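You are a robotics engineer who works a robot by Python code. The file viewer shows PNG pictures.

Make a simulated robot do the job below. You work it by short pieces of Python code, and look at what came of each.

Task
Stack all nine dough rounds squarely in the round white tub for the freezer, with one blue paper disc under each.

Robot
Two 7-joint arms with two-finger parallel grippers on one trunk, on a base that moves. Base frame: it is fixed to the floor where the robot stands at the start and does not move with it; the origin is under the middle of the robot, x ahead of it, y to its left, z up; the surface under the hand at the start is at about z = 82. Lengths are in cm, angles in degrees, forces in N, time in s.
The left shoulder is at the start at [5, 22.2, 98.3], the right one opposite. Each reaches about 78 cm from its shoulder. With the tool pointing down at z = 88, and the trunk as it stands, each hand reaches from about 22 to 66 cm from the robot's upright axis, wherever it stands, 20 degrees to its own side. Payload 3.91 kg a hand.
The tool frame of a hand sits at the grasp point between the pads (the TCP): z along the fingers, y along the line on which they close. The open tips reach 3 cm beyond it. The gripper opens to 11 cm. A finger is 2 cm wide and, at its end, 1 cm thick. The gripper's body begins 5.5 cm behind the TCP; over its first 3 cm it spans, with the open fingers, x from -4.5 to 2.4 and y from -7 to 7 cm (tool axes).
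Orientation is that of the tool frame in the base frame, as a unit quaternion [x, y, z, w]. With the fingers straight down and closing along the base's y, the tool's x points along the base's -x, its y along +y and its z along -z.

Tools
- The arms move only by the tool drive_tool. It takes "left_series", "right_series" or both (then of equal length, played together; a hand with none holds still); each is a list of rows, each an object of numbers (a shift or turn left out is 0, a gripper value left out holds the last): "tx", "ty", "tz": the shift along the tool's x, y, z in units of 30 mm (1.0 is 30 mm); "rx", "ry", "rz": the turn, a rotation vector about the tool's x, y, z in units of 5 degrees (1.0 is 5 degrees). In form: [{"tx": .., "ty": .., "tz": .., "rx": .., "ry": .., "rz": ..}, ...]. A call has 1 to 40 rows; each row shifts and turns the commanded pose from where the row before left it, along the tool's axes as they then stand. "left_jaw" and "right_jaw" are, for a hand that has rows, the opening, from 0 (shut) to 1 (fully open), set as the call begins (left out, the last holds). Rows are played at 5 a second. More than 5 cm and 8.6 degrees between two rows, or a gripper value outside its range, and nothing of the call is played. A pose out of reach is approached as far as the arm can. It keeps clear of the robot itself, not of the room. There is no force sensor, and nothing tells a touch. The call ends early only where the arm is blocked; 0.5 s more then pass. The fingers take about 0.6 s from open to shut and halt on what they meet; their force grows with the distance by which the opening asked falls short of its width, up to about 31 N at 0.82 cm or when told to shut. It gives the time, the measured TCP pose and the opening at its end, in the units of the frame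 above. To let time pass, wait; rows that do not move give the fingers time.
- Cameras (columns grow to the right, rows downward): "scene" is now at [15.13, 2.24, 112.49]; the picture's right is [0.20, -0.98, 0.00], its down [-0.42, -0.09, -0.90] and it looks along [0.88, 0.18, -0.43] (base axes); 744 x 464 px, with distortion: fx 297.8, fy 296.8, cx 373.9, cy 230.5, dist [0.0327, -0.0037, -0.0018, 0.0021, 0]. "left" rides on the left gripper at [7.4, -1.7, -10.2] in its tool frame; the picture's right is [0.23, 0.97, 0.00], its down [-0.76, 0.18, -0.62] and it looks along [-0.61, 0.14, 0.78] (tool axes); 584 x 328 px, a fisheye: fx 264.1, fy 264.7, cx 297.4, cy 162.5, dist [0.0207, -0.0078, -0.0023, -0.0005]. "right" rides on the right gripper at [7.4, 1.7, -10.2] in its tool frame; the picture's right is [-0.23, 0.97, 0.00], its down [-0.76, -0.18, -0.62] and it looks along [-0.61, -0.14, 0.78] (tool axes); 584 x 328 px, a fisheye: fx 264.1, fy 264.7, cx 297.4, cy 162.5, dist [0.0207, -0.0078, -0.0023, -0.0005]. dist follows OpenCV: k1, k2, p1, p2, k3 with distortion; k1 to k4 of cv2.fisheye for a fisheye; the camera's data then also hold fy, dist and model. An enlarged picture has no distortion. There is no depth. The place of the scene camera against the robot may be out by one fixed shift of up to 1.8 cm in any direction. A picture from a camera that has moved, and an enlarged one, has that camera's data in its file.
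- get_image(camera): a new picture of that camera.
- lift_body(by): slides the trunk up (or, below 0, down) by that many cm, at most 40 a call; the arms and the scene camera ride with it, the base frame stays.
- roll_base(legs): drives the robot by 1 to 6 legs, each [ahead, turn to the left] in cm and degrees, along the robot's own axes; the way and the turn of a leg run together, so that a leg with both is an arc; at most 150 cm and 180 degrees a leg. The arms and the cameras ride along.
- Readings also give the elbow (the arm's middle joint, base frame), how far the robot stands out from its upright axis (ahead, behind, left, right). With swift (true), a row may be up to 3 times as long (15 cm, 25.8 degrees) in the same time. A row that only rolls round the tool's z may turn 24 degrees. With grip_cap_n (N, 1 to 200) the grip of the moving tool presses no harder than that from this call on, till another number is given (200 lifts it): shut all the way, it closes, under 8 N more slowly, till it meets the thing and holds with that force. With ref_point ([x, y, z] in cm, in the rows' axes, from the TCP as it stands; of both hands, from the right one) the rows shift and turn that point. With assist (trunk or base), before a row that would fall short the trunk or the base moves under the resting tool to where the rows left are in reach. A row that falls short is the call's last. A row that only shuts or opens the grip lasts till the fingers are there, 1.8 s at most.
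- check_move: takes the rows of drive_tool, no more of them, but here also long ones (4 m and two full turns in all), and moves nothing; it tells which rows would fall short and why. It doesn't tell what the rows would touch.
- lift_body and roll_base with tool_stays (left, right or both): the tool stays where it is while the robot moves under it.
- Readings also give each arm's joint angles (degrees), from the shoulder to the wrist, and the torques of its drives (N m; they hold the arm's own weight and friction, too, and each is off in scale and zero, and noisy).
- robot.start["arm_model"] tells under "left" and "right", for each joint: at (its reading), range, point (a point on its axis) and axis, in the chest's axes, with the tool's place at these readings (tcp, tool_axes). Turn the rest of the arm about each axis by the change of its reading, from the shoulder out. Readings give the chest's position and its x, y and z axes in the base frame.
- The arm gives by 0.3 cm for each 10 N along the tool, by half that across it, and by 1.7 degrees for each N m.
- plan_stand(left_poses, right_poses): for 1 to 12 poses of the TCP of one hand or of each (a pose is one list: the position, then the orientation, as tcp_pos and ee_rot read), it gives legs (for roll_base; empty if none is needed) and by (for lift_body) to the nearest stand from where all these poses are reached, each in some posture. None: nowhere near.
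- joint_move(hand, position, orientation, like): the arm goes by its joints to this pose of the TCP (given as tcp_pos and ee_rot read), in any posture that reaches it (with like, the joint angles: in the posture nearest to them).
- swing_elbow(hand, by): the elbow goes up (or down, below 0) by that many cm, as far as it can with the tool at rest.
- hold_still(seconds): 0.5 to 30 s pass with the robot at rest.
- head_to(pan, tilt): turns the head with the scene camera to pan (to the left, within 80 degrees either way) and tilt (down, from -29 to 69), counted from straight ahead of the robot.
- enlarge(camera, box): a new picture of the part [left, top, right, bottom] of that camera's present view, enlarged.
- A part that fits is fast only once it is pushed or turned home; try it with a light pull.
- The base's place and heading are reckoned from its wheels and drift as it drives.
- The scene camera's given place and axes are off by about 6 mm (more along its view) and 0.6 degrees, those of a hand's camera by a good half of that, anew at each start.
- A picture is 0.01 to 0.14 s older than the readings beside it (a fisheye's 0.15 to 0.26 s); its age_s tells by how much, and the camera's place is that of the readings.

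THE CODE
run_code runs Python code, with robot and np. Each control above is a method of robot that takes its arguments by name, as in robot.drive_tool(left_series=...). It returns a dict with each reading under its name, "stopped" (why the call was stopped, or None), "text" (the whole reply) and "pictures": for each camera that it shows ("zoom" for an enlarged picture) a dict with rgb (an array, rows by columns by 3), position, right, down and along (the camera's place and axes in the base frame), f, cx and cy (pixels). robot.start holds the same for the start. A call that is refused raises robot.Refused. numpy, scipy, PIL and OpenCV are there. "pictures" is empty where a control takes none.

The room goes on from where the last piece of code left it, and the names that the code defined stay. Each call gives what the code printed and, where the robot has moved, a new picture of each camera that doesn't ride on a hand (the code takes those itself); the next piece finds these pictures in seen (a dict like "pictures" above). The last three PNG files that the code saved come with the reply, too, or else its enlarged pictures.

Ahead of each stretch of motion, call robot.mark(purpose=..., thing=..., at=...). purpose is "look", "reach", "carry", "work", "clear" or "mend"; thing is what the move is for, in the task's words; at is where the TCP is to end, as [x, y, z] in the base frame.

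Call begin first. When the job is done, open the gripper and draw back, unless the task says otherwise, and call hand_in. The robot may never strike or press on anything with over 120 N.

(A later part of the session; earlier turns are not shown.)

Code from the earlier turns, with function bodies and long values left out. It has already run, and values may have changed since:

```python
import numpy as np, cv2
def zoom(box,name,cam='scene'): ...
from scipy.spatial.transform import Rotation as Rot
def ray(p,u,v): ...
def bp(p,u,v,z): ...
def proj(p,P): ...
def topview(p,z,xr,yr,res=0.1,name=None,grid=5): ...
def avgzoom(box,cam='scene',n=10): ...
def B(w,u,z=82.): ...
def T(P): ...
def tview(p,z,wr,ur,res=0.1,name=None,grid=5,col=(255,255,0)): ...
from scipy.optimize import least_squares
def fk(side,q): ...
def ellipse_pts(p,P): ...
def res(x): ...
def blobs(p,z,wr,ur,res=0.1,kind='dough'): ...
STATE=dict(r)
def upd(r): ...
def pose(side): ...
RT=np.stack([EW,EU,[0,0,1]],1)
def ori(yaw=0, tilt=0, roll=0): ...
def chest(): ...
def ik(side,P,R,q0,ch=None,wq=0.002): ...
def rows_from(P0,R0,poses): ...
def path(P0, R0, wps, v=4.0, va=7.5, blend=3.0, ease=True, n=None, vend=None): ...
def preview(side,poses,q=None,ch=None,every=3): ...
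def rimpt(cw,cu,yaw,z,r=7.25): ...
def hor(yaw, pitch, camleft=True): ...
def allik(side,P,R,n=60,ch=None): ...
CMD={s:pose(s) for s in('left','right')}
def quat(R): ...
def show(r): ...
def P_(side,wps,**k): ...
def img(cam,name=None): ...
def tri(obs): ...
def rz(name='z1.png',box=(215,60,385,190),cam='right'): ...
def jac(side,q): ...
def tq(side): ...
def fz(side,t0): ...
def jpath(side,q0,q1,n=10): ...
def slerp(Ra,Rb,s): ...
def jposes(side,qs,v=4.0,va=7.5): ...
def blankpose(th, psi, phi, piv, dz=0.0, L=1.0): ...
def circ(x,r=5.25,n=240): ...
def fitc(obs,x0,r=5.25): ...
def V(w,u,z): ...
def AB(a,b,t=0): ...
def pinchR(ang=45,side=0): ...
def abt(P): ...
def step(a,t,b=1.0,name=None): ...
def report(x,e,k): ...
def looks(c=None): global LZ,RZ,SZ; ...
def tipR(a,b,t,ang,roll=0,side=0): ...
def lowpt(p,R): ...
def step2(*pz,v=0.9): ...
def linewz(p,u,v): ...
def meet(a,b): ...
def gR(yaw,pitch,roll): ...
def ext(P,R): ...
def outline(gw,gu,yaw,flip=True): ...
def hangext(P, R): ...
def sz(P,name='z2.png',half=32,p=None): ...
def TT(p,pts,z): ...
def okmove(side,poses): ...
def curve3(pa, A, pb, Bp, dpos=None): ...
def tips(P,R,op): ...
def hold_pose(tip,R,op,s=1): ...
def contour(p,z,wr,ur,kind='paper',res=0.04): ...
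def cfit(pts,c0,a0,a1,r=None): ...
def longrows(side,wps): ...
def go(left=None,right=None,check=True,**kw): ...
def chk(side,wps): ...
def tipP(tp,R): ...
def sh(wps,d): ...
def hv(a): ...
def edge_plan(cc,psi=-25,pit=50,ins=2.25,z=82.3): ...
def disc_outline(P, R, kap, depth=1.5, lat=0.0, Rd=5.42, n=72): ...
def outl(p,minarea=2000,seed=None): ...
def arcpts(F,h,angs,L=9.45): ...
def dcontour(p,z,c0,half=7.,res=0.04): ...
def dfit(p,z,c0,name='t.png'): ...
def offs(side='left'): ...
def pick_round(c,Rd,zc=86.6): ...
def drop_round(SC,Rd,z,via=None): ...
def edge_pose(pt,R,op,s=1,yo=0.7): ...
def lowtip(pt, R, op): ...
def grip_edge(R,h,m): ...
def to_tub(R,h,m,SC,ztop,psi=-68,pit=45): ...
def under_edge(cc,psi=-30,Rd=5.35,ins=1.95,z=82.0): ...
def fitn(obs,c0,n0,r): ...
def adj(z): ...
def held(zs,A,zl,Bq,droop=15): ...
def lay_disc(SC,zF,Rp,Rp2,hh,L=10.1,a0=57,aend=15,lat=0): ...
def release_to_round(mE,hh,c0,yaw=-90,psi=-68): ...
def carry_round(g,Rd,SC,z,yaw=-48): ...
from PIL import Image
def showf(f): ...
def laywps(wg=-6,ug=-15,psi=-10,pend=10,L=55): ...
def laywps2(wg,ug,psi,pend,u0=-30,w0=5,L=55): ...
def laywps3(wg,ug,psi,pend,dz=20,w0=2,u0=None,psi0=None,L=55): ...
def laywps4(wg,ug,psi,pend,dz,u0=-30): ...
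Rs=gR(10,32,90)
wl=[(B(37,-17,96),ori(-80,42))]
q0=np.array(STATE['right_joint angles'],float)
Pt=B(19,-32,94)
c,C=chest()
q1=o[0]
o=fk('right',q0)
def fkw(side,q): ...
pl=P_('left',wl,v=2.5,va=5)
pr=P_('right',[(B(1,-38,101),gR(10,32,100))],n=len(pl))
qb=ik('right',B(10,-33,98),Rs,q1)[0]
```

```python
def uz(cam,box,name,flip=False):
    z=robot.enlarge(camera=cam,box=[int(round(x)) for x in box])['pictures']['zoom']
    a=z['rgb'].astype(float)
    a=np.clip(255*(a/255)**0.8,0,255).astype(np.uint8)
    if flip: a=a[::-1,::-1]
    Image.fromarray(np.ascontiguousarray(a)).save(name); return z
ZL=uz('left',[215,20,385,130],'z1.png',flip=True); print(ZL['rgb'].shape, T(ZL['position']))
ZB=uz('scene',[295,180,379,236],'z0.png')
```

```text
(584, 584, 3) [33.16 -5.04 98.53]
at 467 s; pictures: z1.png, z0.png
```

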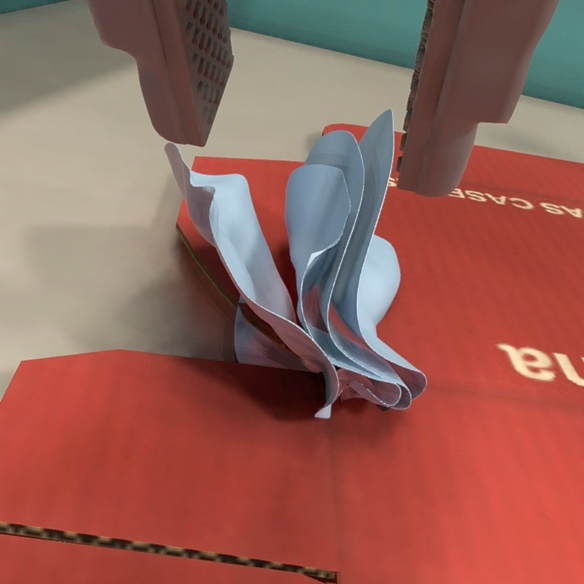

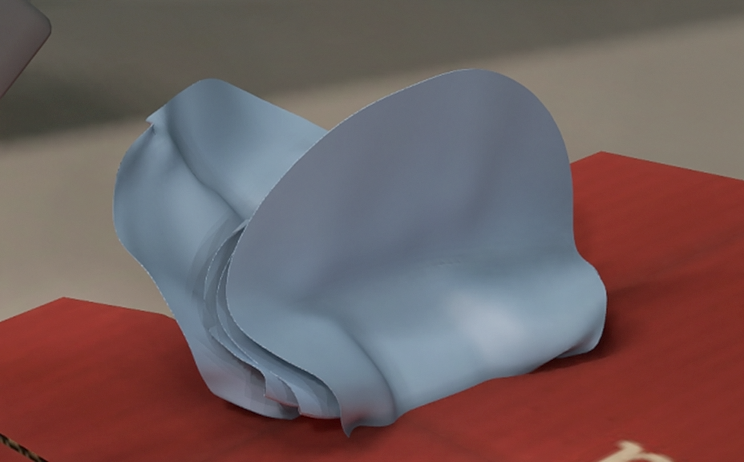

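```python
ZR=uz('right',[230,0,380,90],'z2.png'); print(ZR['rgb'].shape)
def fl(x,y): return (583-x,583-y)
print(tri([(ZB,148,121),(ZL,*fl(170,145))]))
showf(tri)
```

```text
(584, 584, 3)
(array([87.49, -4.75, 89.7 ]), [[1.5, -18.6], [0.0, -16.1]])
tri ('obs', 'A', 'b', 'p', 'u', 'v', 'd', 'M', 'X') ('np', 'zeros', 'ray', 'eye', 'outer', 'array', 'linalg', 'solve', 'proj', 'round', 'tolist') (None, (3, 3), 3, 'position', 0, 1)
at 467 s; pictures: z2.png
```

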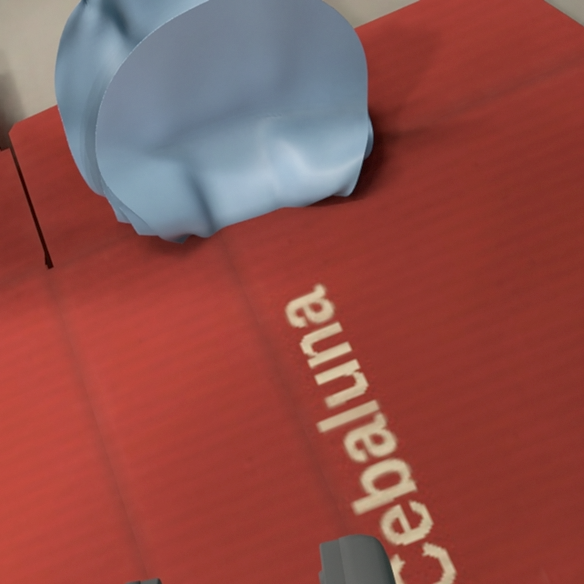

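```python
def t2(obs,nm=''):
    X,e=tri(obs); print(nm,T(X),e); return X
Xs=t2([(ZR,50,267),(ZL,*fl(337,577))],'slot end')
Xa=t2([(ZR,322,286),(ZL,*fl(499,346))],'a tail')
X9=t2([(ZR,181,243),(ZL,*fl(410,402))],'9 left')
print(proj(ZB,Xs),proj(ZB,Xa),proj(ZB,X9))
# scene shift from 9-left (347,437)
d=ray(ZB,347,437); o=np.array(ZB['position']); sh_=X9-(o+d*((X9-o)@d)); print('shift',RT.T@sh_)
ZBc=dict(ZB); ZBc['position']=o+sh_
t2([(ZBc,148,121),(ZL,*fl(170,145))],'6 peak')
t2([(ZBc,470,68),(ZL,*fl(388,112))],'9 top')
t2([(ZBc,208,78),(ZL,*fl(195,172))],'6 top')
t2([(ZBc,292,418),(ZL,*fl(318,416))],'6 left')
```

```text
slot end [ 35.16 -20.12  83.22] [[0.0, -0.4], [-0.3, -0.9]]
a tail [ 32.71 -31.65  83.02] [[0.1, -0.5], [-0.2, -0.6]]
9 left [ 34.87 -26.01  83.79] [[-0.2, 0.7], [0.5, 0.8]]
[[113.07 509.37]] [[626.41 444.45]] [[364.47 432.03]]
shift [-0.1  -0.39  0.07]
6 peak [ 42.63 -24.42  89.56] [[1.2, -15.5], [0.0, -13.1]]
9 top [ 37.89 -30.74  90.71] [[-0.7, 8.1], [0.2, 5.7]]
6 top [ 42.44 -25.72  89.43] [[-3.9, 25.7], [-1.0, 21.4]]
6 left [ 37.33 -25.44  83.01] [[-4.2, 9.8], [-0.5, 9.9]]
at 467 s; pictures: none, as the robot has not moved
```

```python
h1=T(bp(ZR,222,235,83.15)); h2=T(bp(ZR,350,530,82.8)); print(h1,h2,np.degrees(np.arctan2(h1[1]-h2[1],h1[0]-h2[0])))
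c1=T(bp(ZR,50,268,83.2)); c2=T(bp(ZR,570,66,83.2)); print(c1,c2,np.degrees(np.arctan2(c2[1]-c1[1],c2[0]-c1[0])))
for px in [(181,243),(215,233),(280,207),(350,196),(372,150)]: print(px,T(bp(ZR,*px,83.6)))
```

```text
[ 35.77 -27.49  83.15] [ 21.96 -32.9   82.8 ] 21.398333805800203
[ 35.11 -20.11  83.2 ] [ 42.18 -41.34  83.2 ] -71.56054169514623
(181, 243) [ 35.11 -25.94  83.6 ]
(215, 233) [ 35.41 -27.33  83.6 ]
(280, 207) [ 36.33 -29.94  83.6 ]
(350, 196) [ 36.42 -32.72  83.6 ]
(372, 150) [ 38.69 -33.56  83.6 ]
at 467 s; pictures: none, as the robot has not moved
```

```python
TH=19.0; O_=np.array([37.4,-26.9]); ea=np.array([np.cos(np.radians(TH)),np.sin(np.radians(TH))]); eb=np.array([ea[1],-ea[0]])
def K(a,b,z): q=O_+a*ea+b*eb; return B(q[0],q[1],z)
def KT(P): t=T(P); d=t[:2]-O_; return np.array([d@ea,d@eb,t[2]])
EA=V(ea[0],ea[1],0); EB=V(eb[0],eb[1],0)
def onb(p,u,v,b):
    o=np.array(p['position']); d=ray(p,u,v); return KT(o+d*((b-KT(o)[1])/(d@EB)))
def ona(p,u,v,a):
    o=np.array(p['position']); d=ray(p,u,v); return KT(o+d*((a-KT(o)[0])/(d@EA)))
print('cam',KT(np.array(ZL['position'])))
for nm,px,bs in [('6 far corner',(245,178),(3,5)),('6 right edge',(290,290),(3,5)),('6 left edge mid',(250,305),(-2.5,-1.5)),('6 left',(215,245),(-2.5,-1.5)),('7 bulge',(287,205),(1.5,4)),('7 top',(320,166),(2,4)),('7 left top',(308,260),(-1,0)),('8 top',(340,131),(2,4)),('9 top',(390,110),(2,4))]:
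    print(nm,[onb(ZL,*fl(*px),b) for b in bs])
for nm,px,as_ in [('6 left bulge',(114,205),(4,5)),('6 top',(208,78),(5,5.7)),('6 right',(325,130),(4,5)),('9 top',(470,68),(0.5,1.5)),('9 left',(228,280),(0,1)),('9 right',(572,200),(0,1))]:
    print(nm,[ona(ZBc,*px,a) for a in as_])
```

```text
cam [  3.11 -22.05  98.53]
6 far corner [array([ 3.62,  3.  , 87.73]), array([ 3.66,  5.  , 86.87])]
6 right edge [array([ 1.51,  3.  , 83.94]), array([ 1.39,  5.  , 82.78])]
6 left edge mid [array([ 2.86, -2.5 , 86.54]), array([ 2.85, -1.5 , 85.92])]
6 left [array([ 4.03, -2.5 , 88.11]), array([ 4.08, -1.5 , 87.58])]
7 bulge [array([ 2.15,  1.5 , 87.69]), array([ 2.04,  4.  , 86.54])]
7 top [array([ 1.28,  2.  , 88.95]), array([ 1.13,  4.  , 88.15])]
7 left top [array([ 1.4 , -1.  , 87.28]), array([ 1.32, -0.  , 86.75])]
8 top [array([ 0.84,  2.  , 90.21]), array([ 0.65,  4.  , 89.52])]
9 top [array([-0.61,  2.  , 91.15]), array([-0.91,  4.  , 90.53])]
6 left bulge [array([ 4.  , -3.12, 88.25]), array([ 5.  , -2.45, 87.76])]
6 top [array([ 5.  ,  0.6 , 90.11]), array([ 5.7 ,  1.11, 89.8 ])]
6 right [array([ 4.  ,  3.25, 88.27]), array([ 5.  ,  4.06, 87.78])]
9 top [array([ 0.5 ,  5.  , 90.28]), array([ 1.5 ,  5.92, 89.79])]
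9 left [array([-0.  , -3.03, 87.56]), array([ 1. , -2.3, 87. ])]
9 right [array([-0.  ,  7.88, 86.09]), array([ 1.  ,  8.88, 85.49])]
at 467 s; pictures: none, as the robot has not moved
```

```python
def rotb(deg): return Rot.from_rotvec(-EB*np.radians(deg)).as_matrix()
Rg=rotb(10)@ori(TH-90,42); print(np.round([Rg[:,2]@EA,Rg[:,2]@EB,Rg[2,2]],2))
if Rg[:,2]@EA>0: 
    Rg=rotb(-10)@ori(TH-90,42); print('flip')
Rs=gR(TH,32,90)
def KP(a,b,z,R): return (K(a,b,z)-3*R[:,2],R)
grip6=KP(4.35,1.9,86.6,Rg)
pre6=(grip6[0]-5*Rg[:,2],Rg)
stop=KP(-4.8,1.0,84.7,Rs)
wr=[(stop[0]-5*EA+V(0,0,3),Rs),stop]
print(chk('left',[pre6,grip6,KP(2,1,95,Rg)]),chk('right',wr))
pr=P_('right',wr,v=2.5,va=5); pl=P_('left',[pre6],n=len(pr))
robot.mark(purpose='reach',thing='stuck blue paper disc',at=grip6[0].tolist())
go(left=pl,right=pr,lj=2.8,rj=4.0)
ZL=uz('left',[200,20,390,150],'z1.png',flip=True); ZR=uz('right',[200,10,390,140],'z2.png')
```

```text
[-0.13  0.67 -0.73]
every row is in reach every row is in reach
left wuz [ 41.2  -21.97  92.51] off [-0.16 -0.09  0.06] rot [-0.5  0.1 -0.1] w 2.88 q [89.0, 44.0, -67.0, 63.0, 96.0, -70.0, -9.0] elb [23. 13. 97.]
right wuz [ 30.91 -30.29  86.5 ] off [ 0.13 -0.05  0.21] rot [0.1 0.2 0.3] w 4.05 q [91.0, 4.0, -93.0, 57.0, -77.0, 30.0, -12.0] elb [-13. -40.  97.]
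t 469.3 stopped None
at 469 s; pictures: scene, z1.png, z2.png
```

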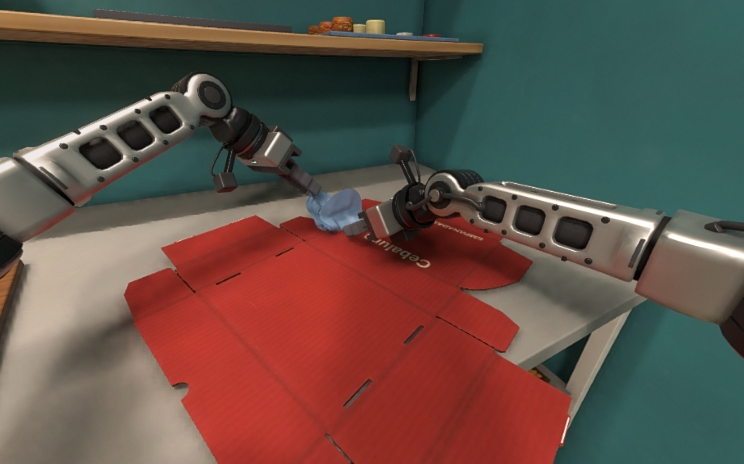

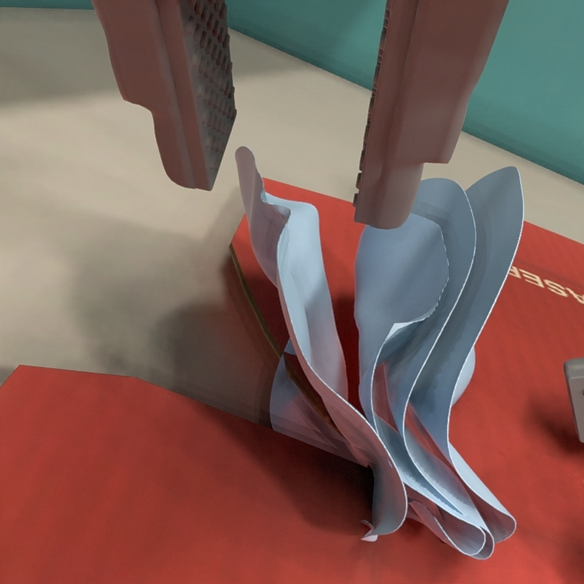

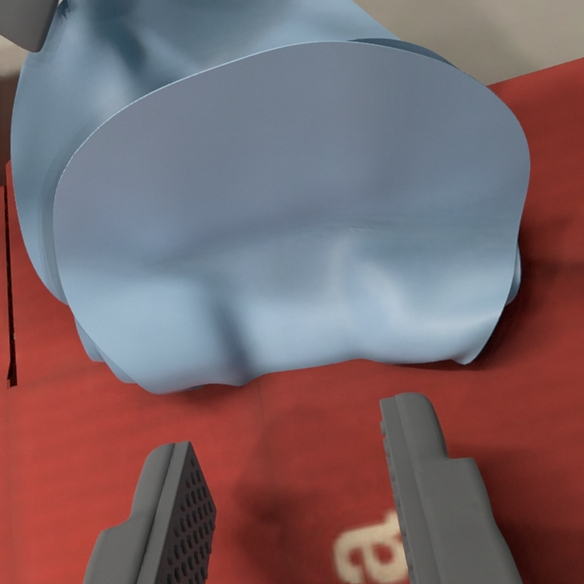

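```python
grip6=KP(4.6,1.9,86.6,Rg)
go(left=P_('left',[grip6],v=1.5),quiet=True)
go(left=[grip6]*2,lj=0,quiet=True); print('width',STATE['left_width'])
T0l=tq('left'); T0r=tq('right')
def dtorq(side,q):
    return None
def rep():
    print('L tip',KT(pose('left')[0]+3*pose('left')[1][:,2]),'off',RT.T@(pose('left')[0]-CMD['left'][0]),'w',STATE['left_width'],'F',fz('left',T0l),'| R off',RT.T@(pose('right')[0]-CMD['right'][0]),'F',fz('right',T0r))
rep()
robot.mark(purpose='mend',thing='stuck blue paper disc',at=KP(3.6,1.9,95,Rg)[0].tolist())
go(left=P_('left',[KP(3.9,1.9,88.8,Rg)],v=0.5),quiet=True); rep()
ZL=uz('left',[200,0,390,150],'z1.png',flip=True); ZR=uz('right',[200,10,390,140],'z2.png')
```

```text
width 0.15
L tip [ 4.36  1.96 86.61] off [-0.22 -0.14  0.01] w 0.15 F [0. 0. 0.] | R off [ 0.12 -0.05  0.25] F [0. 0. 0.]
L tip [ 3.7   1.99 88.84] off [-0.18 -0.17  0.04] w 0.15 F [ 0.1  1.2 -1.2] | R off [ 0.12 -0.05  0.26] F [-1.1 -0.3  0.2]
at 473 s; pictures: scene, z1.png, z2.png
```

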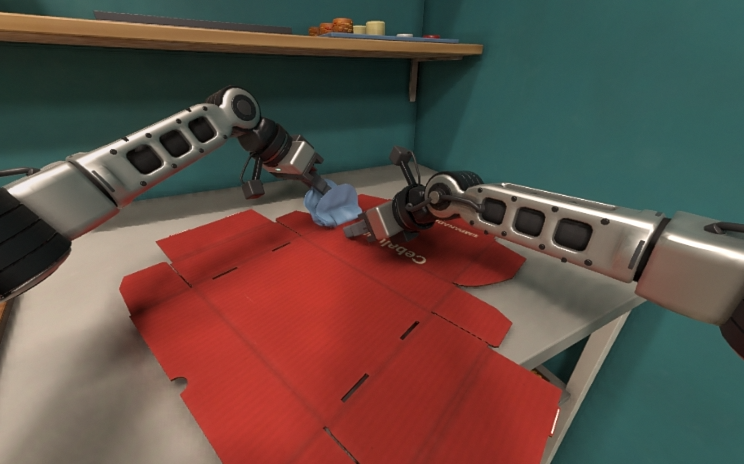

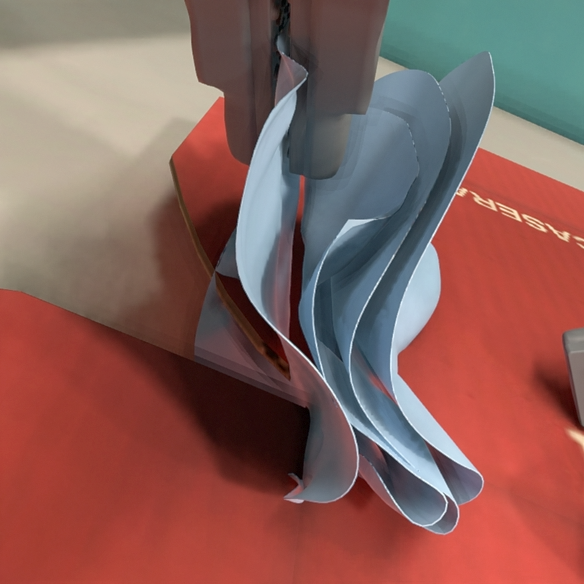

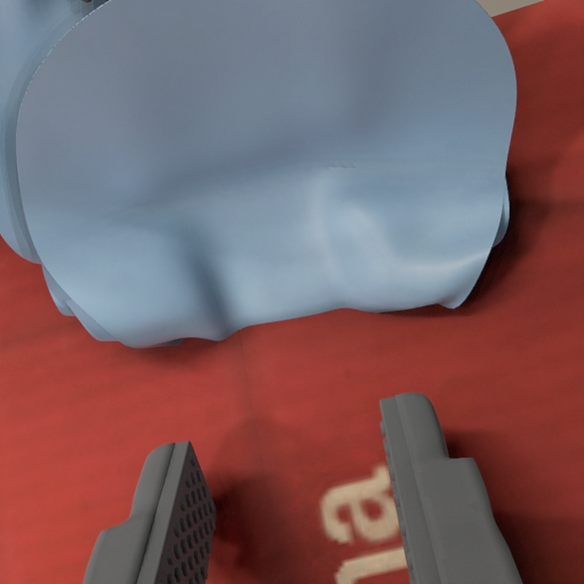

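```python
for z in (89.8,90.6,91.4,92.2):
    go(left=P_('left',[KP(3.7,1.9,z,Rg)],v=0.45),quiet=True); rep()
    F=np.linalg.norm(fz('left',T0l))
    if F>22: break
ZL=uz('left',[200,0,390,150],'z1.png',flip=True); ZR=uz('right',[200,0,390,130],'z2.png')
```

```text
L tip [ 3.43  1.98 89.76] off [-0.24 -0.18 -0.03] w 0.15 F [ 0.1  1.2 -3.4] | R off [0.26 0.04 0.34] F [ 2.9 -0.1  1.6]
L tip [ 3.36  2.07 90.55] off [-0.28 -0.29 -0.04] w 0.15 F [-1.1  2.4 -6.3] | R off [ 0.34 -0.07  0.68] F [ 2.6 -0.   5.2]
L tip [ 3.45  1.98 91.03] off [-0.21 -0.17 -0.36] w 0.15 F [-0.9  2.7 -9.6] | R off [ 0.17 -0.01  0.96] F [ 3.5 -0.5  8.7]
L tip [ 3.55  1.96 91.91] off [-0.13 -0.13 -0.27] w 0.15 F [ -0.5   2.6 -12.5] | R off [ 0.16 -0.11  1.31] F [ 4.9 -0.3 12.1]
at 478 s; pictures: scene, z1.png, z2.png
```

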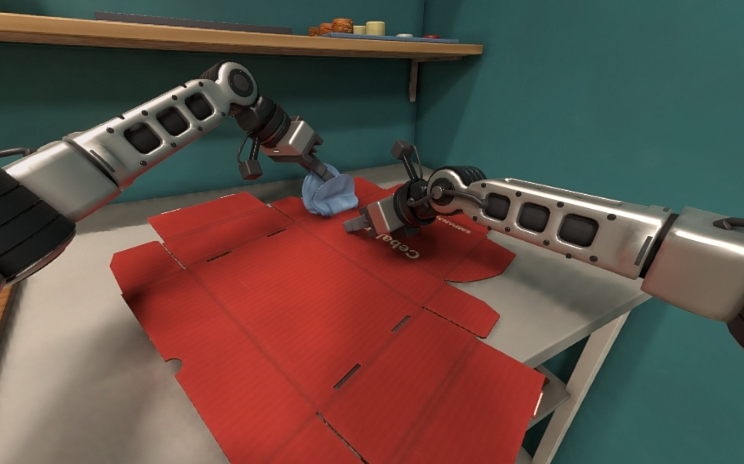

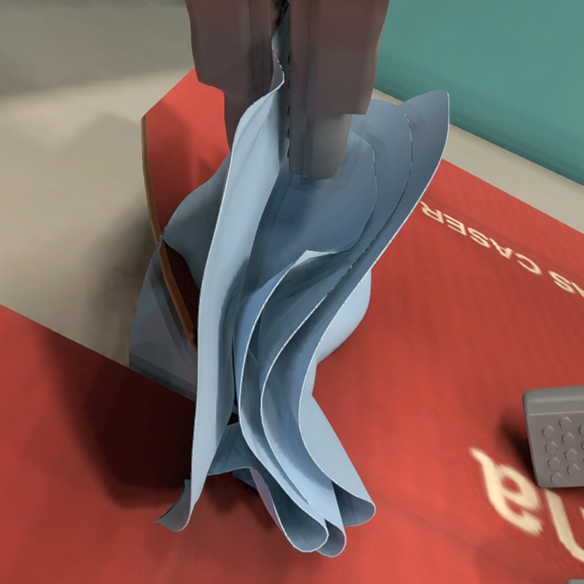

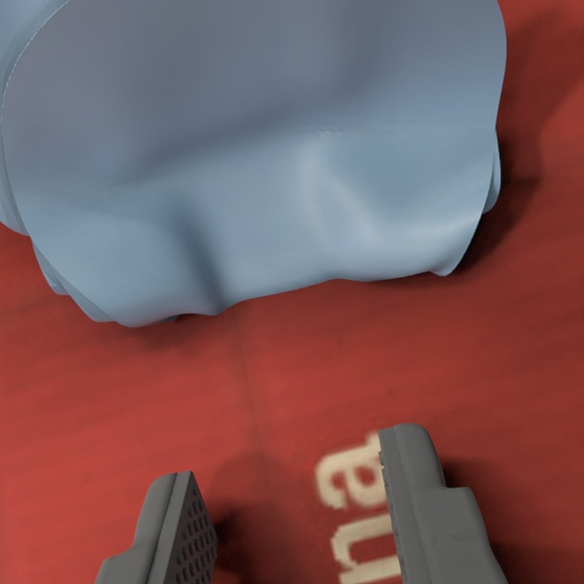

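```python
zs=84.7
for z in (92.8,93.4,94.0,94.6,95.2):
    zs-=0.4
    pl=P_('left',[KP(3.7,1.9,z,Rg)],v=0.4)
    go(left=pl,right=P_('right',[KP(-4.8,1.0,zs,Rs)],n=len(pl)),quiet=True); rep()
    F=np.linalg.norm(fz('left',T0l))
    if F>29 or F<4: break
ZL=uz('left',[200,0,390,150],'z1.png',flip=True); ZR=uz('right',[200,0,390,130],'z2.png')
```

```text
L tip [ 3.43  2.21 92.38] off [-0.17 -0.41 -0.4 ] w 0.15 F [  0.2   3.3 -16.1] | R off [ 0.12 -0.09  1.72] F [ 4.5 -1.1 18.3]
L tip [ 3.31  2.01 93.88] off [-0.33 -0.22  0.47] w 0.15 F [-0.8  2.1  0.5] | R off [0.12 0.13 0.16] F [-0.5 -0.5 -0.4]
at 480 s; pictures: scene, z1.png, z2.png
```

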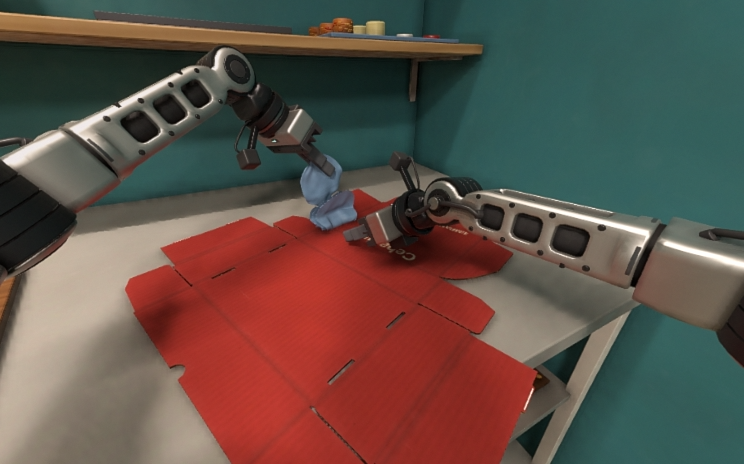

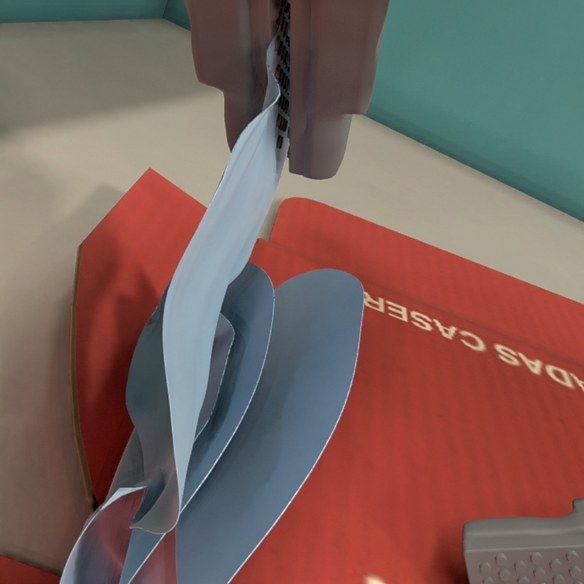

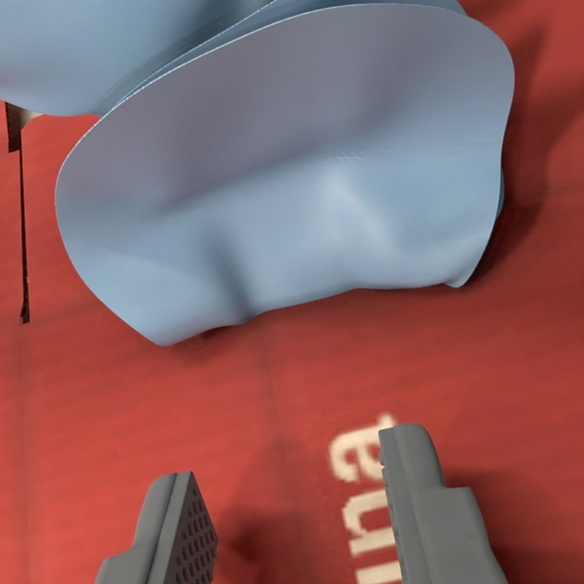

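```python
P0,R0=CMD['left']
wps=[(P0+V(0,0.5,6),R0),(B(32,-5,103),ori(-80,40))]
print(chk('left',wps))
robot.mark(purpose='carry',thing='blue paper disc',at=B(6,24,90).tolist())
go(left=P_('left',wps,v=3))
p=img('scene'); P,R=pose('left')
Z1=sz(P+V(0,-2,-5),'z0.png',half=48,p=p)
ZL=uz('left',[170,0,420,190],'z1.png',flip=True)
```

```text
every row is in reach
left wuz [ 31.72  -5.34 102.99] off [-0.28 -0.34 -0.01] rot [ 0.1 -0.1  0.1] w 0.15 q [99.0, 71.0, -60.0, 95.0, 106.0, -88.0, -10.0] elb [ 20.  27. 100.]
right wuz [ 30.89 -30.14  85.67] off [0.11 0.1  0.18] rot [0.1 0.3 0.3] w 4.07 q [90.0, 4.0, -94.0, 57.0, -77.0, 30.0, -12.0] elb [-13. -40.  97.]
t 483.1 stopped None
at 483 s; pictures: scene, z0.png, z1.png
```

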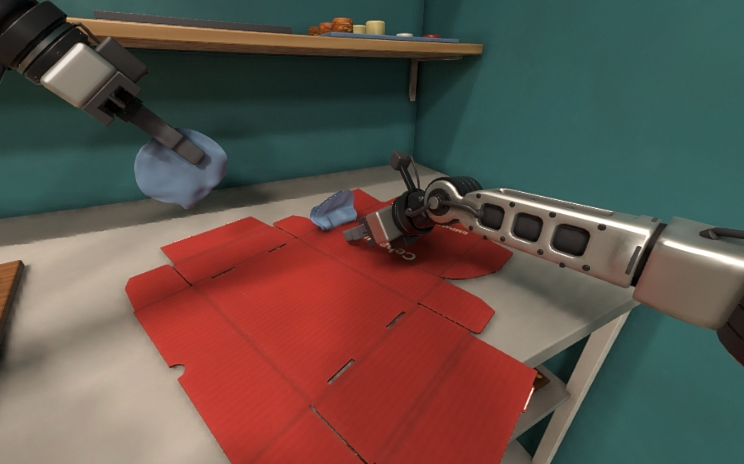

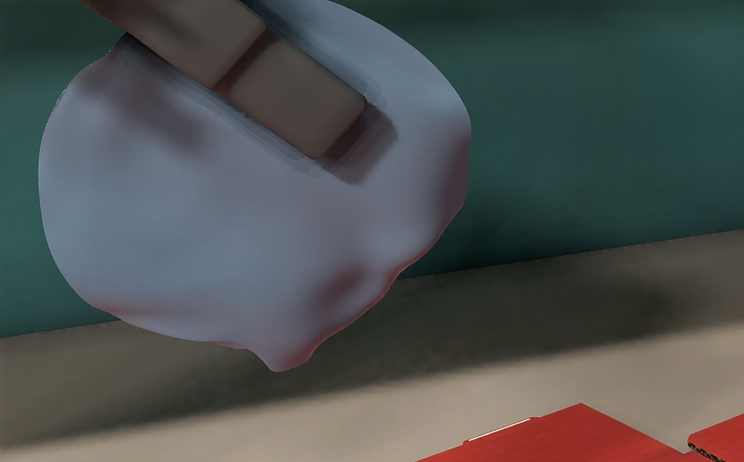

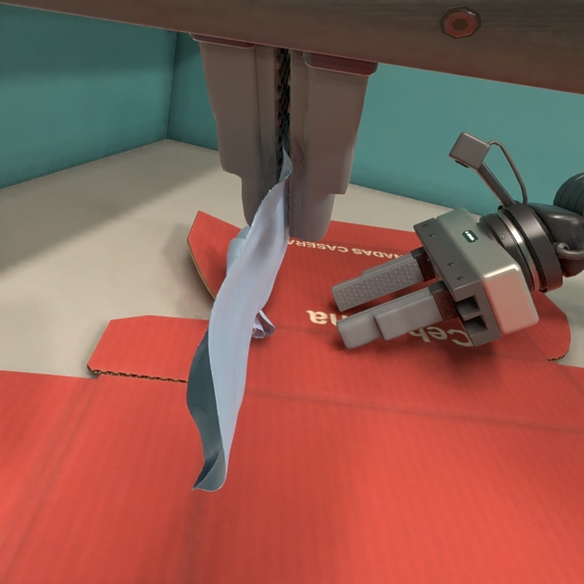

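```python
import cv2
P,R=pose('left')
def toolxy(p,px,P,R,y=0.0,shift=0):
    o=np.array(p['position'])+shift; out=[]
    for u,v in px:
        d=ray(p,u,v); t=(y-(o-P)@R[:,1])/(d@R[:,1]); out.append(R.T@(o+t*d-P))
    return np.array(out)
tipc=toolxy(Z1,[(367,103),(320,160)],P,R,y=-1.0 if (np.array(Z1['position'])-P)@R[:,1]<0 else 1.0,shift=sh_)
print('side',(np.array(Z1['position'])-P)@R[:,1],'tip corners',tipc)
px=[(128,33),(90,62),(55,105),(39,170),(48,245),(75,290),(120,320),(190,340),(250,349),(278,371),(312,352),(365,318),(400,272),(440,238),(463,203),(471,130),(455,85),(400,35),(340,3)]
X=toolxy(Z1,px,P,R,shift=sh_); print(X[:,[0,2]].round(1).tolist())
def fitcirc(Q,r=None):
    f=lambda x:np.linalg.norm(Q-x[:2],axis=1)-(r or x[2])
    s=least_squares(f,[*Q.mean(0),5.3]); return s.x,np.round(s.fun,2)
print(fitcirc(X[:,[0,2]])); print(fitcirc(X[[0,1,2,3,4,5,9,16,17,18]][:,[0,2]],5.35))
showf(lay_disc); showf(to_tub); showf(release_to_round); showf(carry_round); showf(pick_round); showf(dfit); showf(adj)
```

```text
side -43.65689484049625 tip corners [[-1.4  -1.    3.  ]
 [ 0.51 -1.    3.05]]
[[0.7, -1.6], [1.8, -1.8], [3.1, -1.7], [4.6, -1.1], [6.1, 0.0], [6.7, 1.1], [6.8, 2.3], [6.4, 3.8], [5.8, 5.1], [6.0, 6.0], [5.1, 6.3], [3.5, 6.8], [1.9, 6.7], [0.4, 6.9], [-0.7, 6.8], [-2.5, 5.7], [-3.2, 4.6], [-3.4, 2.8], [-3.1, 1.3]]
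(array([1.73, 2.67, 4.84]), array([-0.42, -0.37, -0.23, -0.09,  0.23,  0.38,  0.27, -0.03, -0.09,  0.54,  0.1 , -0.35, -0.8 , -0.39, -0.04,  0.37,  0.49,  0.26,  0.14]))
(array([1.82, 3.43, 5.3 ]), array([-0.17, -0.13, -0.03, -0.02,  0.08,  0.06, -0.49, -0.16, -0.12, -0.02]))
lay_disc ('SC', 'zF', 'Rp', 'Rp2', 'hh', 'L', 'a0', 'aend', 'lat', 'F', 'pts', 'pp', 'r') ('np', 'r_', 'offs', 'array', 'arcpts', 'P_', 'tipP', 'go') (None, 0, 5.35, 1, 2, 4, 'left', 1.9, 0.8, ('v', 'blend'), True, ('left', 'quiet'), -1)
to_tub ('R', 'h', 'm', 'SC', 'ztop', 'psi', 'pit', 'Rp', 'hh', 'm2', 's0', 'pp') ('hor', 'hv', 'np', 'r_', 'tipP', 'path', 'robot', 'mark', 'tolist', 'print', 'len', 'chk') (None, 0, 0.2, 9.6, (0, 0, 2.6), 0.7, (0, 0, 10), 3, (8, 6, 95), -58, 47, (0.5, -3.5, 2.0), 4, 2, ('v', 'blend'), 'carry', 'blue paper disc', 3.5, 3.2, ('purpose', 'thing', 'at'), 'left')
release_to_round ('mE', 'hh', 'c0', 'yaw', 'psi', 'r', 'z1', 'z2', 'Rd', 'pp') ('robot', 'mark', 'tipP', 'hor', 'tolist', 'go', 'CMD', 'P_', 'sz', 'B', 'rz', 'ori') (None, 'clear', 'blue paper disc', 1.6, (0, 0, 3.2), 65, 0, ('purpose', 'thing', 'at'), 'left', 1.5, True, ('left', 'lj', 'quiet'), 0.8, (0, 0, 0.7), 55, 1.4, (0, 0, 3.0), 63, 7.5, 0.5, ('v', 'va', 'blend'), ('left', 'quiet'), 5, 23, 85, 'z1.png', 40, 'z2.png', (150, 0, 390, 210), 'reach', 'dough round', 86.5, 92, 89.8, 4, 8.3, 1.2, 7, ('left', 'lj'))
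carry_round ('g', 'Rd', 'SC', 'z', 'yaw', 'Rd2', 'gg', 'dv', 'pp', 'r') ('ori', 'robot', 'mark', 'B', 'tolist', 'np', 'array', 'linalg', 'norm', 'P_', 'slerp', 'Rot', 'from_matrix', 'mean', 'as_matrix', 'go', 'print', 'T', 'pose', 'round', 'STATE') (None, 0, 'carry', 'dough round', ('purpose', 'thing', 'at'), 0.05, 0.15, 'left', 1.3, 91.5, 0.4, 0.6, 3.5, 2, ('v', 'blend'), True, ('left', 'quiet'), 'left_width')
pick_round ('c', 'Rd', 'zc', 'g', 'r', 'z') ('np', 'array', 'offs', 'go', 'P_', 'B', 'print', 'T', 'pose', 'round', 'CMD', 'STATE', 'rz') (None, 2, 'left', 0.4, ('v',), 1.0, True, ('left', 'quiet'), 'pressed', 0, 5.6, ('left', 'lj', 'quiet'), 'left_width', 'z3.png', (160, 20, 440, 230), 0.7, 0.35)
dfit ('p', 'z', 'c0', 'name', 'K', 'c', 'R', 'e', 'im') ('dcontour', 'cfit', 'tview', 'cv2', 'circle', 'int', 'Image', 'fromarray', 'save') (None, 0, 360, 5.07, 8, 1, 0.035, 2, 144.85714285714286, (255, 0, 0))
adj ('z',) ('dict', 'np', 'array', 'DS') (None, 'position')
at 483 s; pictures: none, as the robot has not moved
```

```python
Rr=img('right','r0.png'); L=img('left','l0.png')
ZL2=uz('left',[240,30,380,150],'z1.png',flip=True)
```

```text
at 483 s; pictures: r0.png, l0.png, z1.png
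```

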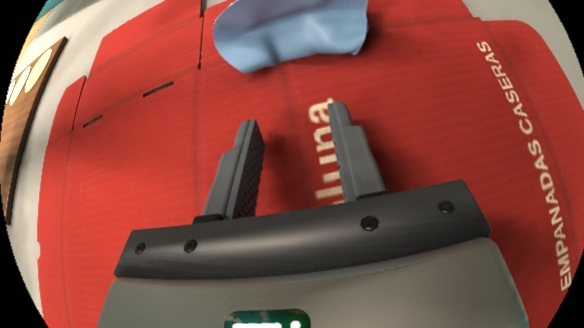

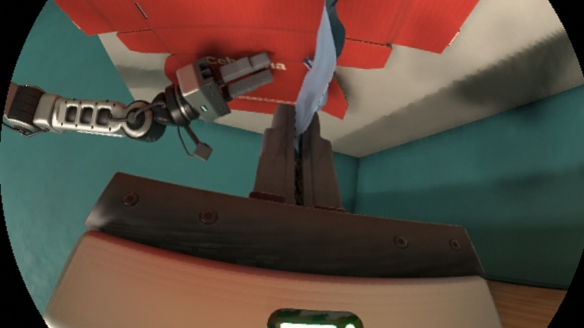

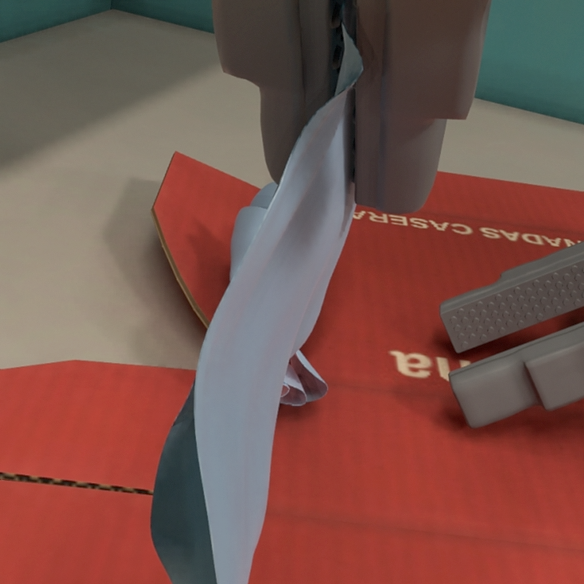

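```python
def ironpose(PL,RL,tip=(5.3,2.85),ob=23,beta=30,sgn=1):
    xl,yl,zl=RL.T
    o=np.radians(ob); b=np.radians(beta)
    zr=np.cos(o)*xl-np.sin(o)*zl; out0=np.sin(o)*xl+np.cos(o)*zl
    out=np.cos(b)*out0-sgn*np.sin(b)*yl
    xr=-out; yr=np.cross(zr,xr)
    Rr=np.c_[xr,yr,zr]
    Pt=PL+tip[0]*xl+tip[1]*zl-sgn*np.sin(b)*1.0*yl
    return Pt-3*zr,Rr,out0
RLi=ori(-120,45); PLi=B(19.5,-22,97)
Pi,Ri,out0=ironpose(PLi,RLi)
print(T(Pi),np.round(RT.T@Ri,2))
preR=(Pi-11*Ri[:,2],Ri)
wr=[(CMD['right'][0]+V(-5,-3,5),Rs),preR]
print(T(preR[0]))
print(chk('left',[(PLi,RLi)]),chk('right',wr+[(Pi,Ri)]))
preview('right',P_('right',wr+[(Pi,Ri)])); preview('left',P_('left',[(PLi,RLi)]))
print('right cam in left frame',RLi.T@(Pi+Ri@np.array([7.4,1.7,-10.2])-PLi))
```

```text
[ 18.54 -22.66  92.36] [[ 0.6   0.66  0.46]
 [ 0.03 -0.6   0.8 ]
 [ 0.8  -0.46 -0.37]]
[ 13.44 -31.49  96.48]
every row is in reach every row is in reach
0 [ 30.  -30.7  86.3] [ 92.   6. -94.  61. -78.  30. -10.] 0.0 elbow [-14. -41.  98.]
3 [ 23.1 -32.9  91.8] [ 94.  20. -87.  75. -68.  39. -15.] 0.0 elbow [-19. -46.  99.]
6 [ 16.4 -31.9  95.1] [ 88.  27. -74.  77. -49.  58. -27.] 0.0 elbow [-22. -48.  97.]
9 [ 16.4 -26.3  94.1] [ 85.  22. -74.  78. -45.  57. -27.] 0.0 elbow [-20. -46.  95.]
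11 [ 18.5 -22.7  92.4] [ 84.  16. -76.  76. -47.  53. -26.] 0.0 elbow [-18. -45.  94.]
0 [ 31.2  -6.  102.6] [ 98.  71. -60.  96. 107. -88. -11.] 0.0 elbow [ 20.  27. 100.]
3 [ 24.6 -15.   99.5] [ 92.  61. -61.  99. 113. -80. -20.] 0.0 elbow [22. 22. 99.]
6 [ 19.5 -22.   97. ] [ 89.  48. -62.  95. 115. -78. -30.] 0.0 elbow [23. 15. 97.]
right cam in left frame [-9.02  4.67  2.89]
at 483 s; pictures: scene
```

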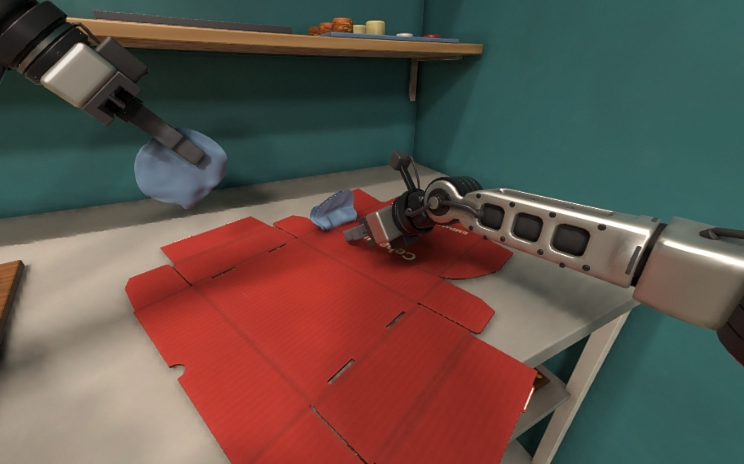

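```python
robot.mark(purpose='mend',thing='bent blue paper disc',at=Pi.tolist())
pr=P_('right',wr,v=2.5,va=6); pl=P_('left',[(PLi,RLi)],n=len(pr))
go(left=pl,right=pr,rj=5.0)
p=img('scene'); P,R=pose('left')
Z1=sz(P+R@np.array([2,0,3]),'z0.png',half=70,p=p)
ZL=uz('left',[170,0,420,190],'z1.png',flip=True); ZR=uz('right',[170,0,420,190],'z2.png')
```

```text
left wuz [ 19.28 -22.34  96.95] off [-0.22 -0.34 -0.05] rot [0.2 0.  0.1] w 0.15 q [91.0, 48.0, -65.0, 95.0, 116.0, -76.0, -30.0] elb [23. 15. 98.]
right wuz [ 13.44 -31.49  96.71] off [0.   0.   0.23] rot [-0.1  0.3  0.1] w 5.04 q [87.0, 29.0, -71.0, 77.0, -42.0, 65.0, -28.0] elb [-23. -48.  96.]
t 486.0 stopped None
at 486 s; pictures: scene, z0.png, z1.png, z2.png
```

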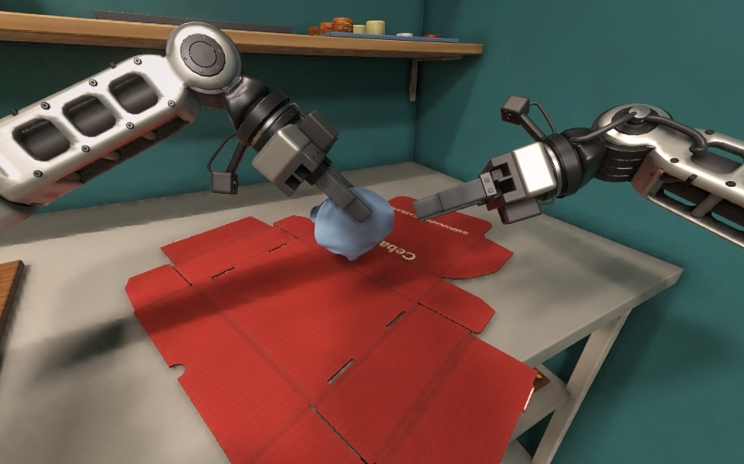

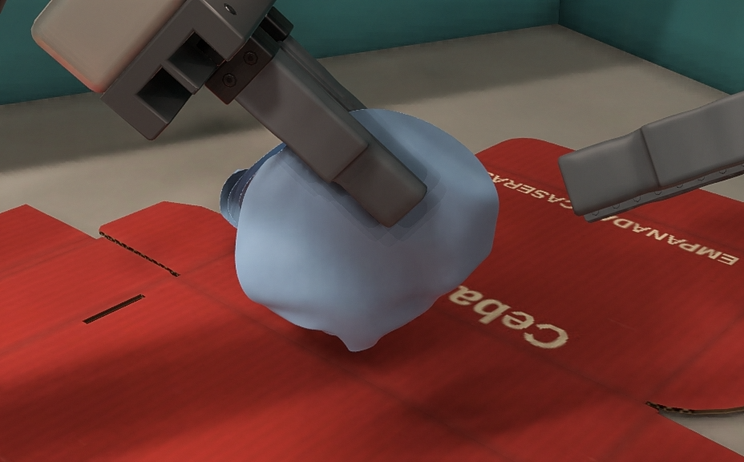

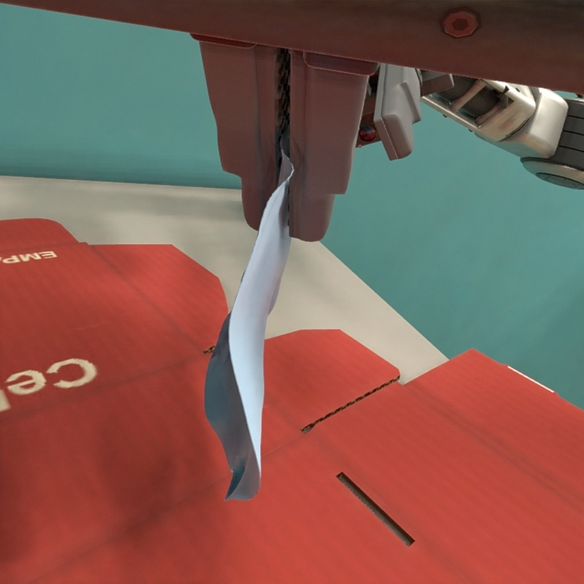

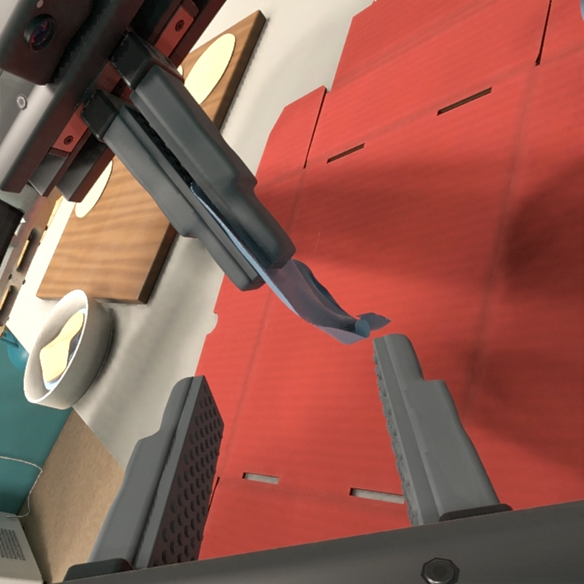

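```python
PLm,RLm=pose('left')
offR=pose('right')[0]-CMD['right'][0]
Pi,Ri,out0=ironpose(PLm,RLm,tip=(5.2,3.45),ob=15,beta=0)
Pi=Pi-offR+0.15*RLm[:,1]
wr=[(Pi-8*Ri[:,2],Ri),(Pi,Ri)]
print('cam',RLm.T@(Pi+Ri@np.array([7.4,1.7,-10.2])-PLm))
go(right=P_('right',wr,v=2.0,va=7.5),rj=5.0,quiet=True)
print(RLm.T@(pose('right')[0]+3*Ri[:,2]-pose('left')[0]),STATE['stopped'])
ZL=uz('left',[170,0,420,190],'z1.png',flip=True); ZR=uz('right',[170,20,420,210],'z2.png')
p=img('scene'); Z1=sz(PLm+RLm@np.array([2,0,3]),'z0.png',half=70,p=p)
```

```text
cam [-9.3   1.85 -0.12]
[5.39 0.22 3.48] None
at 488 s; pictures: scene, z1.png, z2.png, z0.png
```

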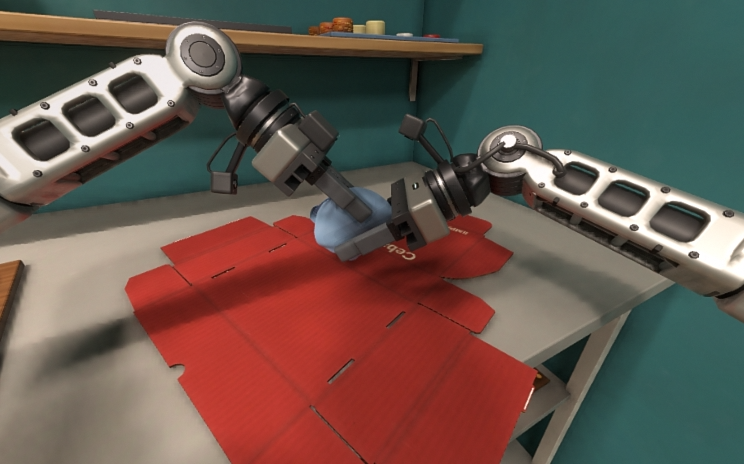

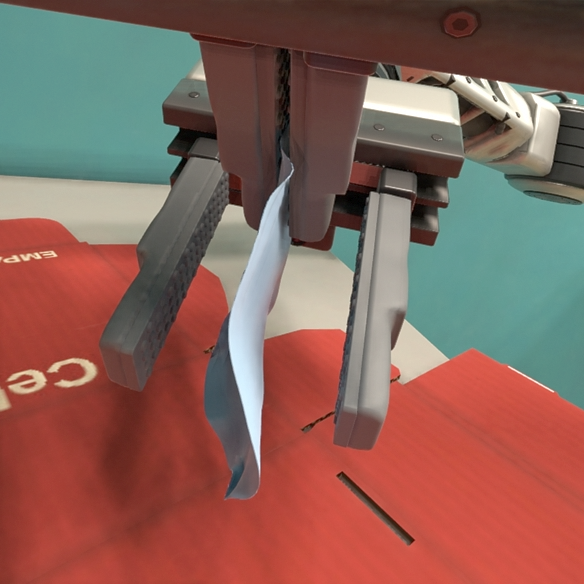

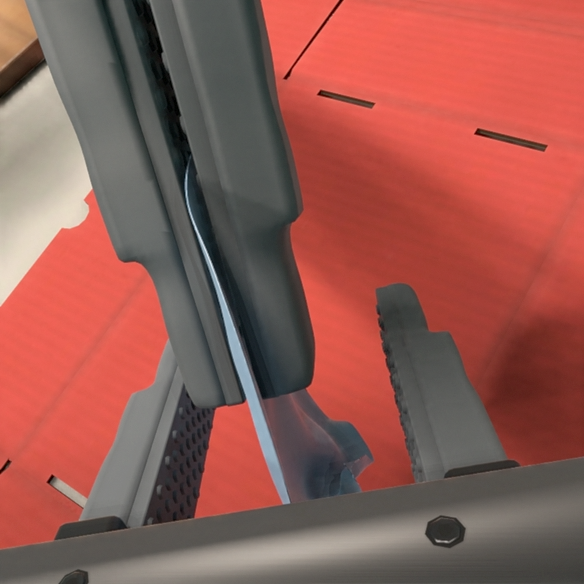

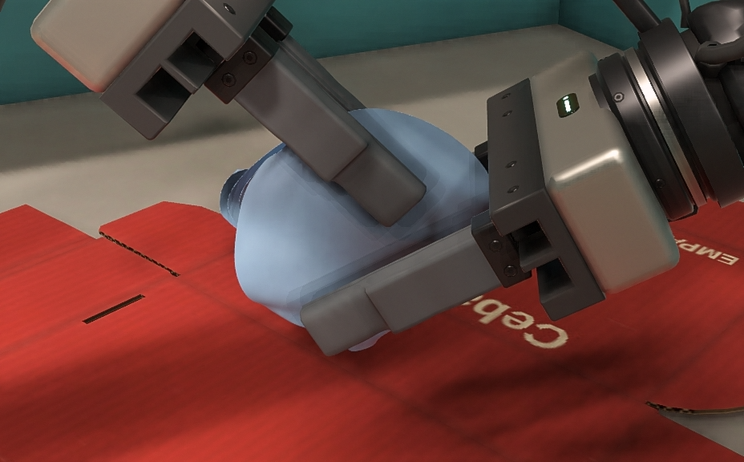

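```python
go(right=[CMD['right']]*2,rj=0,cap=3,quiet=True); print('R width',STATE['right_width'])
PLc,RLc=CMD['left']
newL=(PLc+RLc@np.array([2.3,0,-2.85]),RLc)
go(left=[CMD['left']]*2+P_('left',[newL],v=1.2),lj=0.9,cap=200,quiet=True)
go(left=[newL]*2,lj=0,quiet=True); print('L width',STATE['left_width'],'R',STATE['right_width'])
p=img('scene'); Z1=sz(PLm+RLm@np.array([2,0,3]),'z0.png',half=70,p=p)
ZL=uz('left',[170,0,420,190],'z1.png',flip=True)
```

```text
R width 0.18
L width 0.15 R 0.17
at 495 s; pictures: scene, z0.png, z1.png
```

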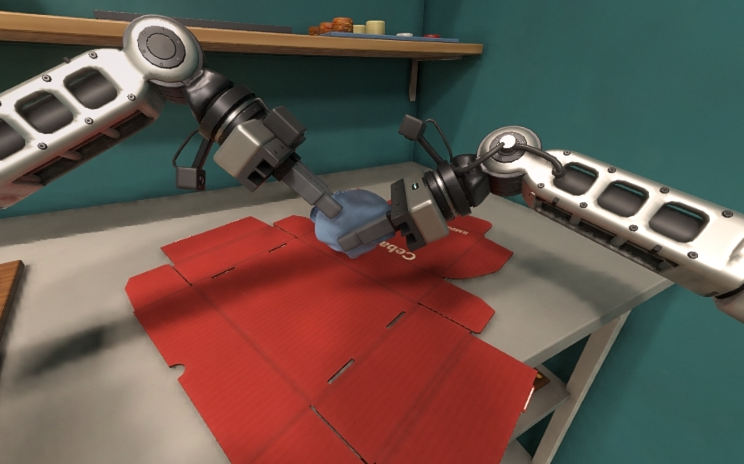

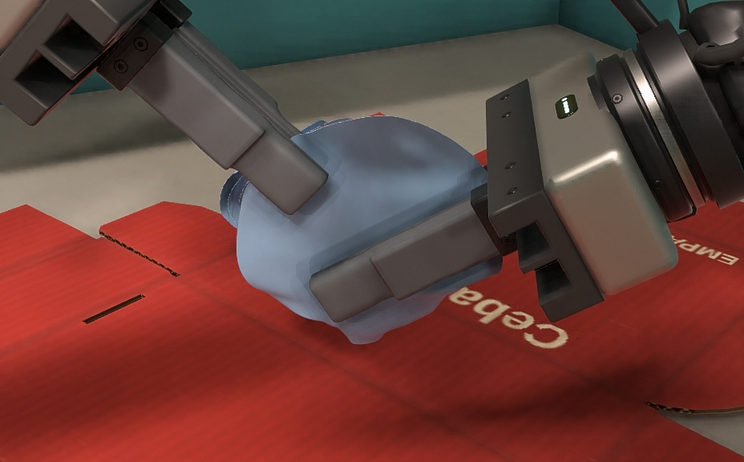

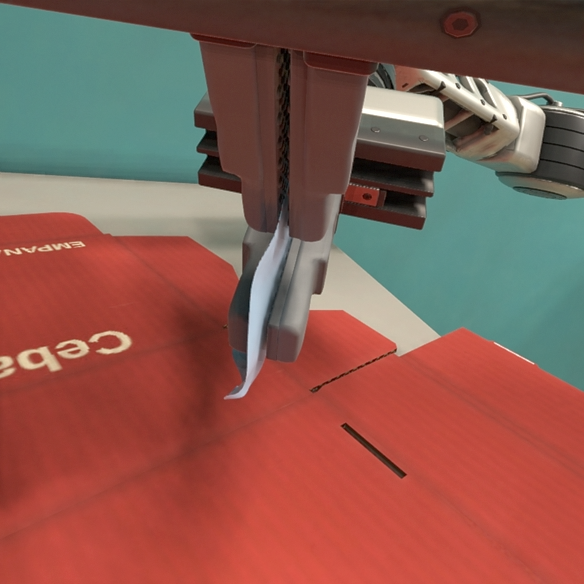

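```python
Pi2,Ri2,_=ironpose(PLm,RLm,tip=(5.2,3.35),ob=15,beta=30)
Pi2=Pi2-offR+0.1*RLm[:,1]
go(right=P_('right',[(Pi2,Ri2)],va=8),cap=3,quiet=True)
T0l=tq('left'); T0r=tq('right')
Pn,Rn=CMD['left']
go(left=P_('left',[(Pn-2.5*out0,Rn)],v=0.7),quiet=True); rep()
p=img('scene'); Z1=sz(PLm+RLm@np.array([2,0,1]),'z0.png',half=70,p=p)
if np.linalg.norm(fz('left',T0l))<18:
    go(left=P_('left',[(Pn-8.5*out0,Rn)],v=1.0),quiet=True); rep()
    p=img('scene'); Z1=sz(PLm+RLm@np.array([2,0,-4]),'z2.png',half=70,p=p)
ZL=uz('left',[170,0,420,190],'z1.png',flip=True)
```

```text
L tip [-13.67 -12.08  97.26] off [-0.36 -0.34 -0.15] w 0.15 F [-1.8 -0.9 -4.4] | R off [0.16 0.18 0.42] F [-1.5  1.3  4.5]
L tip [-11.14 -14.02 102.78] off [-0.11 -0.25  0.15] w 0.15 F [-0.5  3.4  0.2] | R off [0.17 0.06 0.2 ] F [-2.5 -1.6  0.5]
at 500 s; pictures: scene, z0.png, z2.png, z1.png
```

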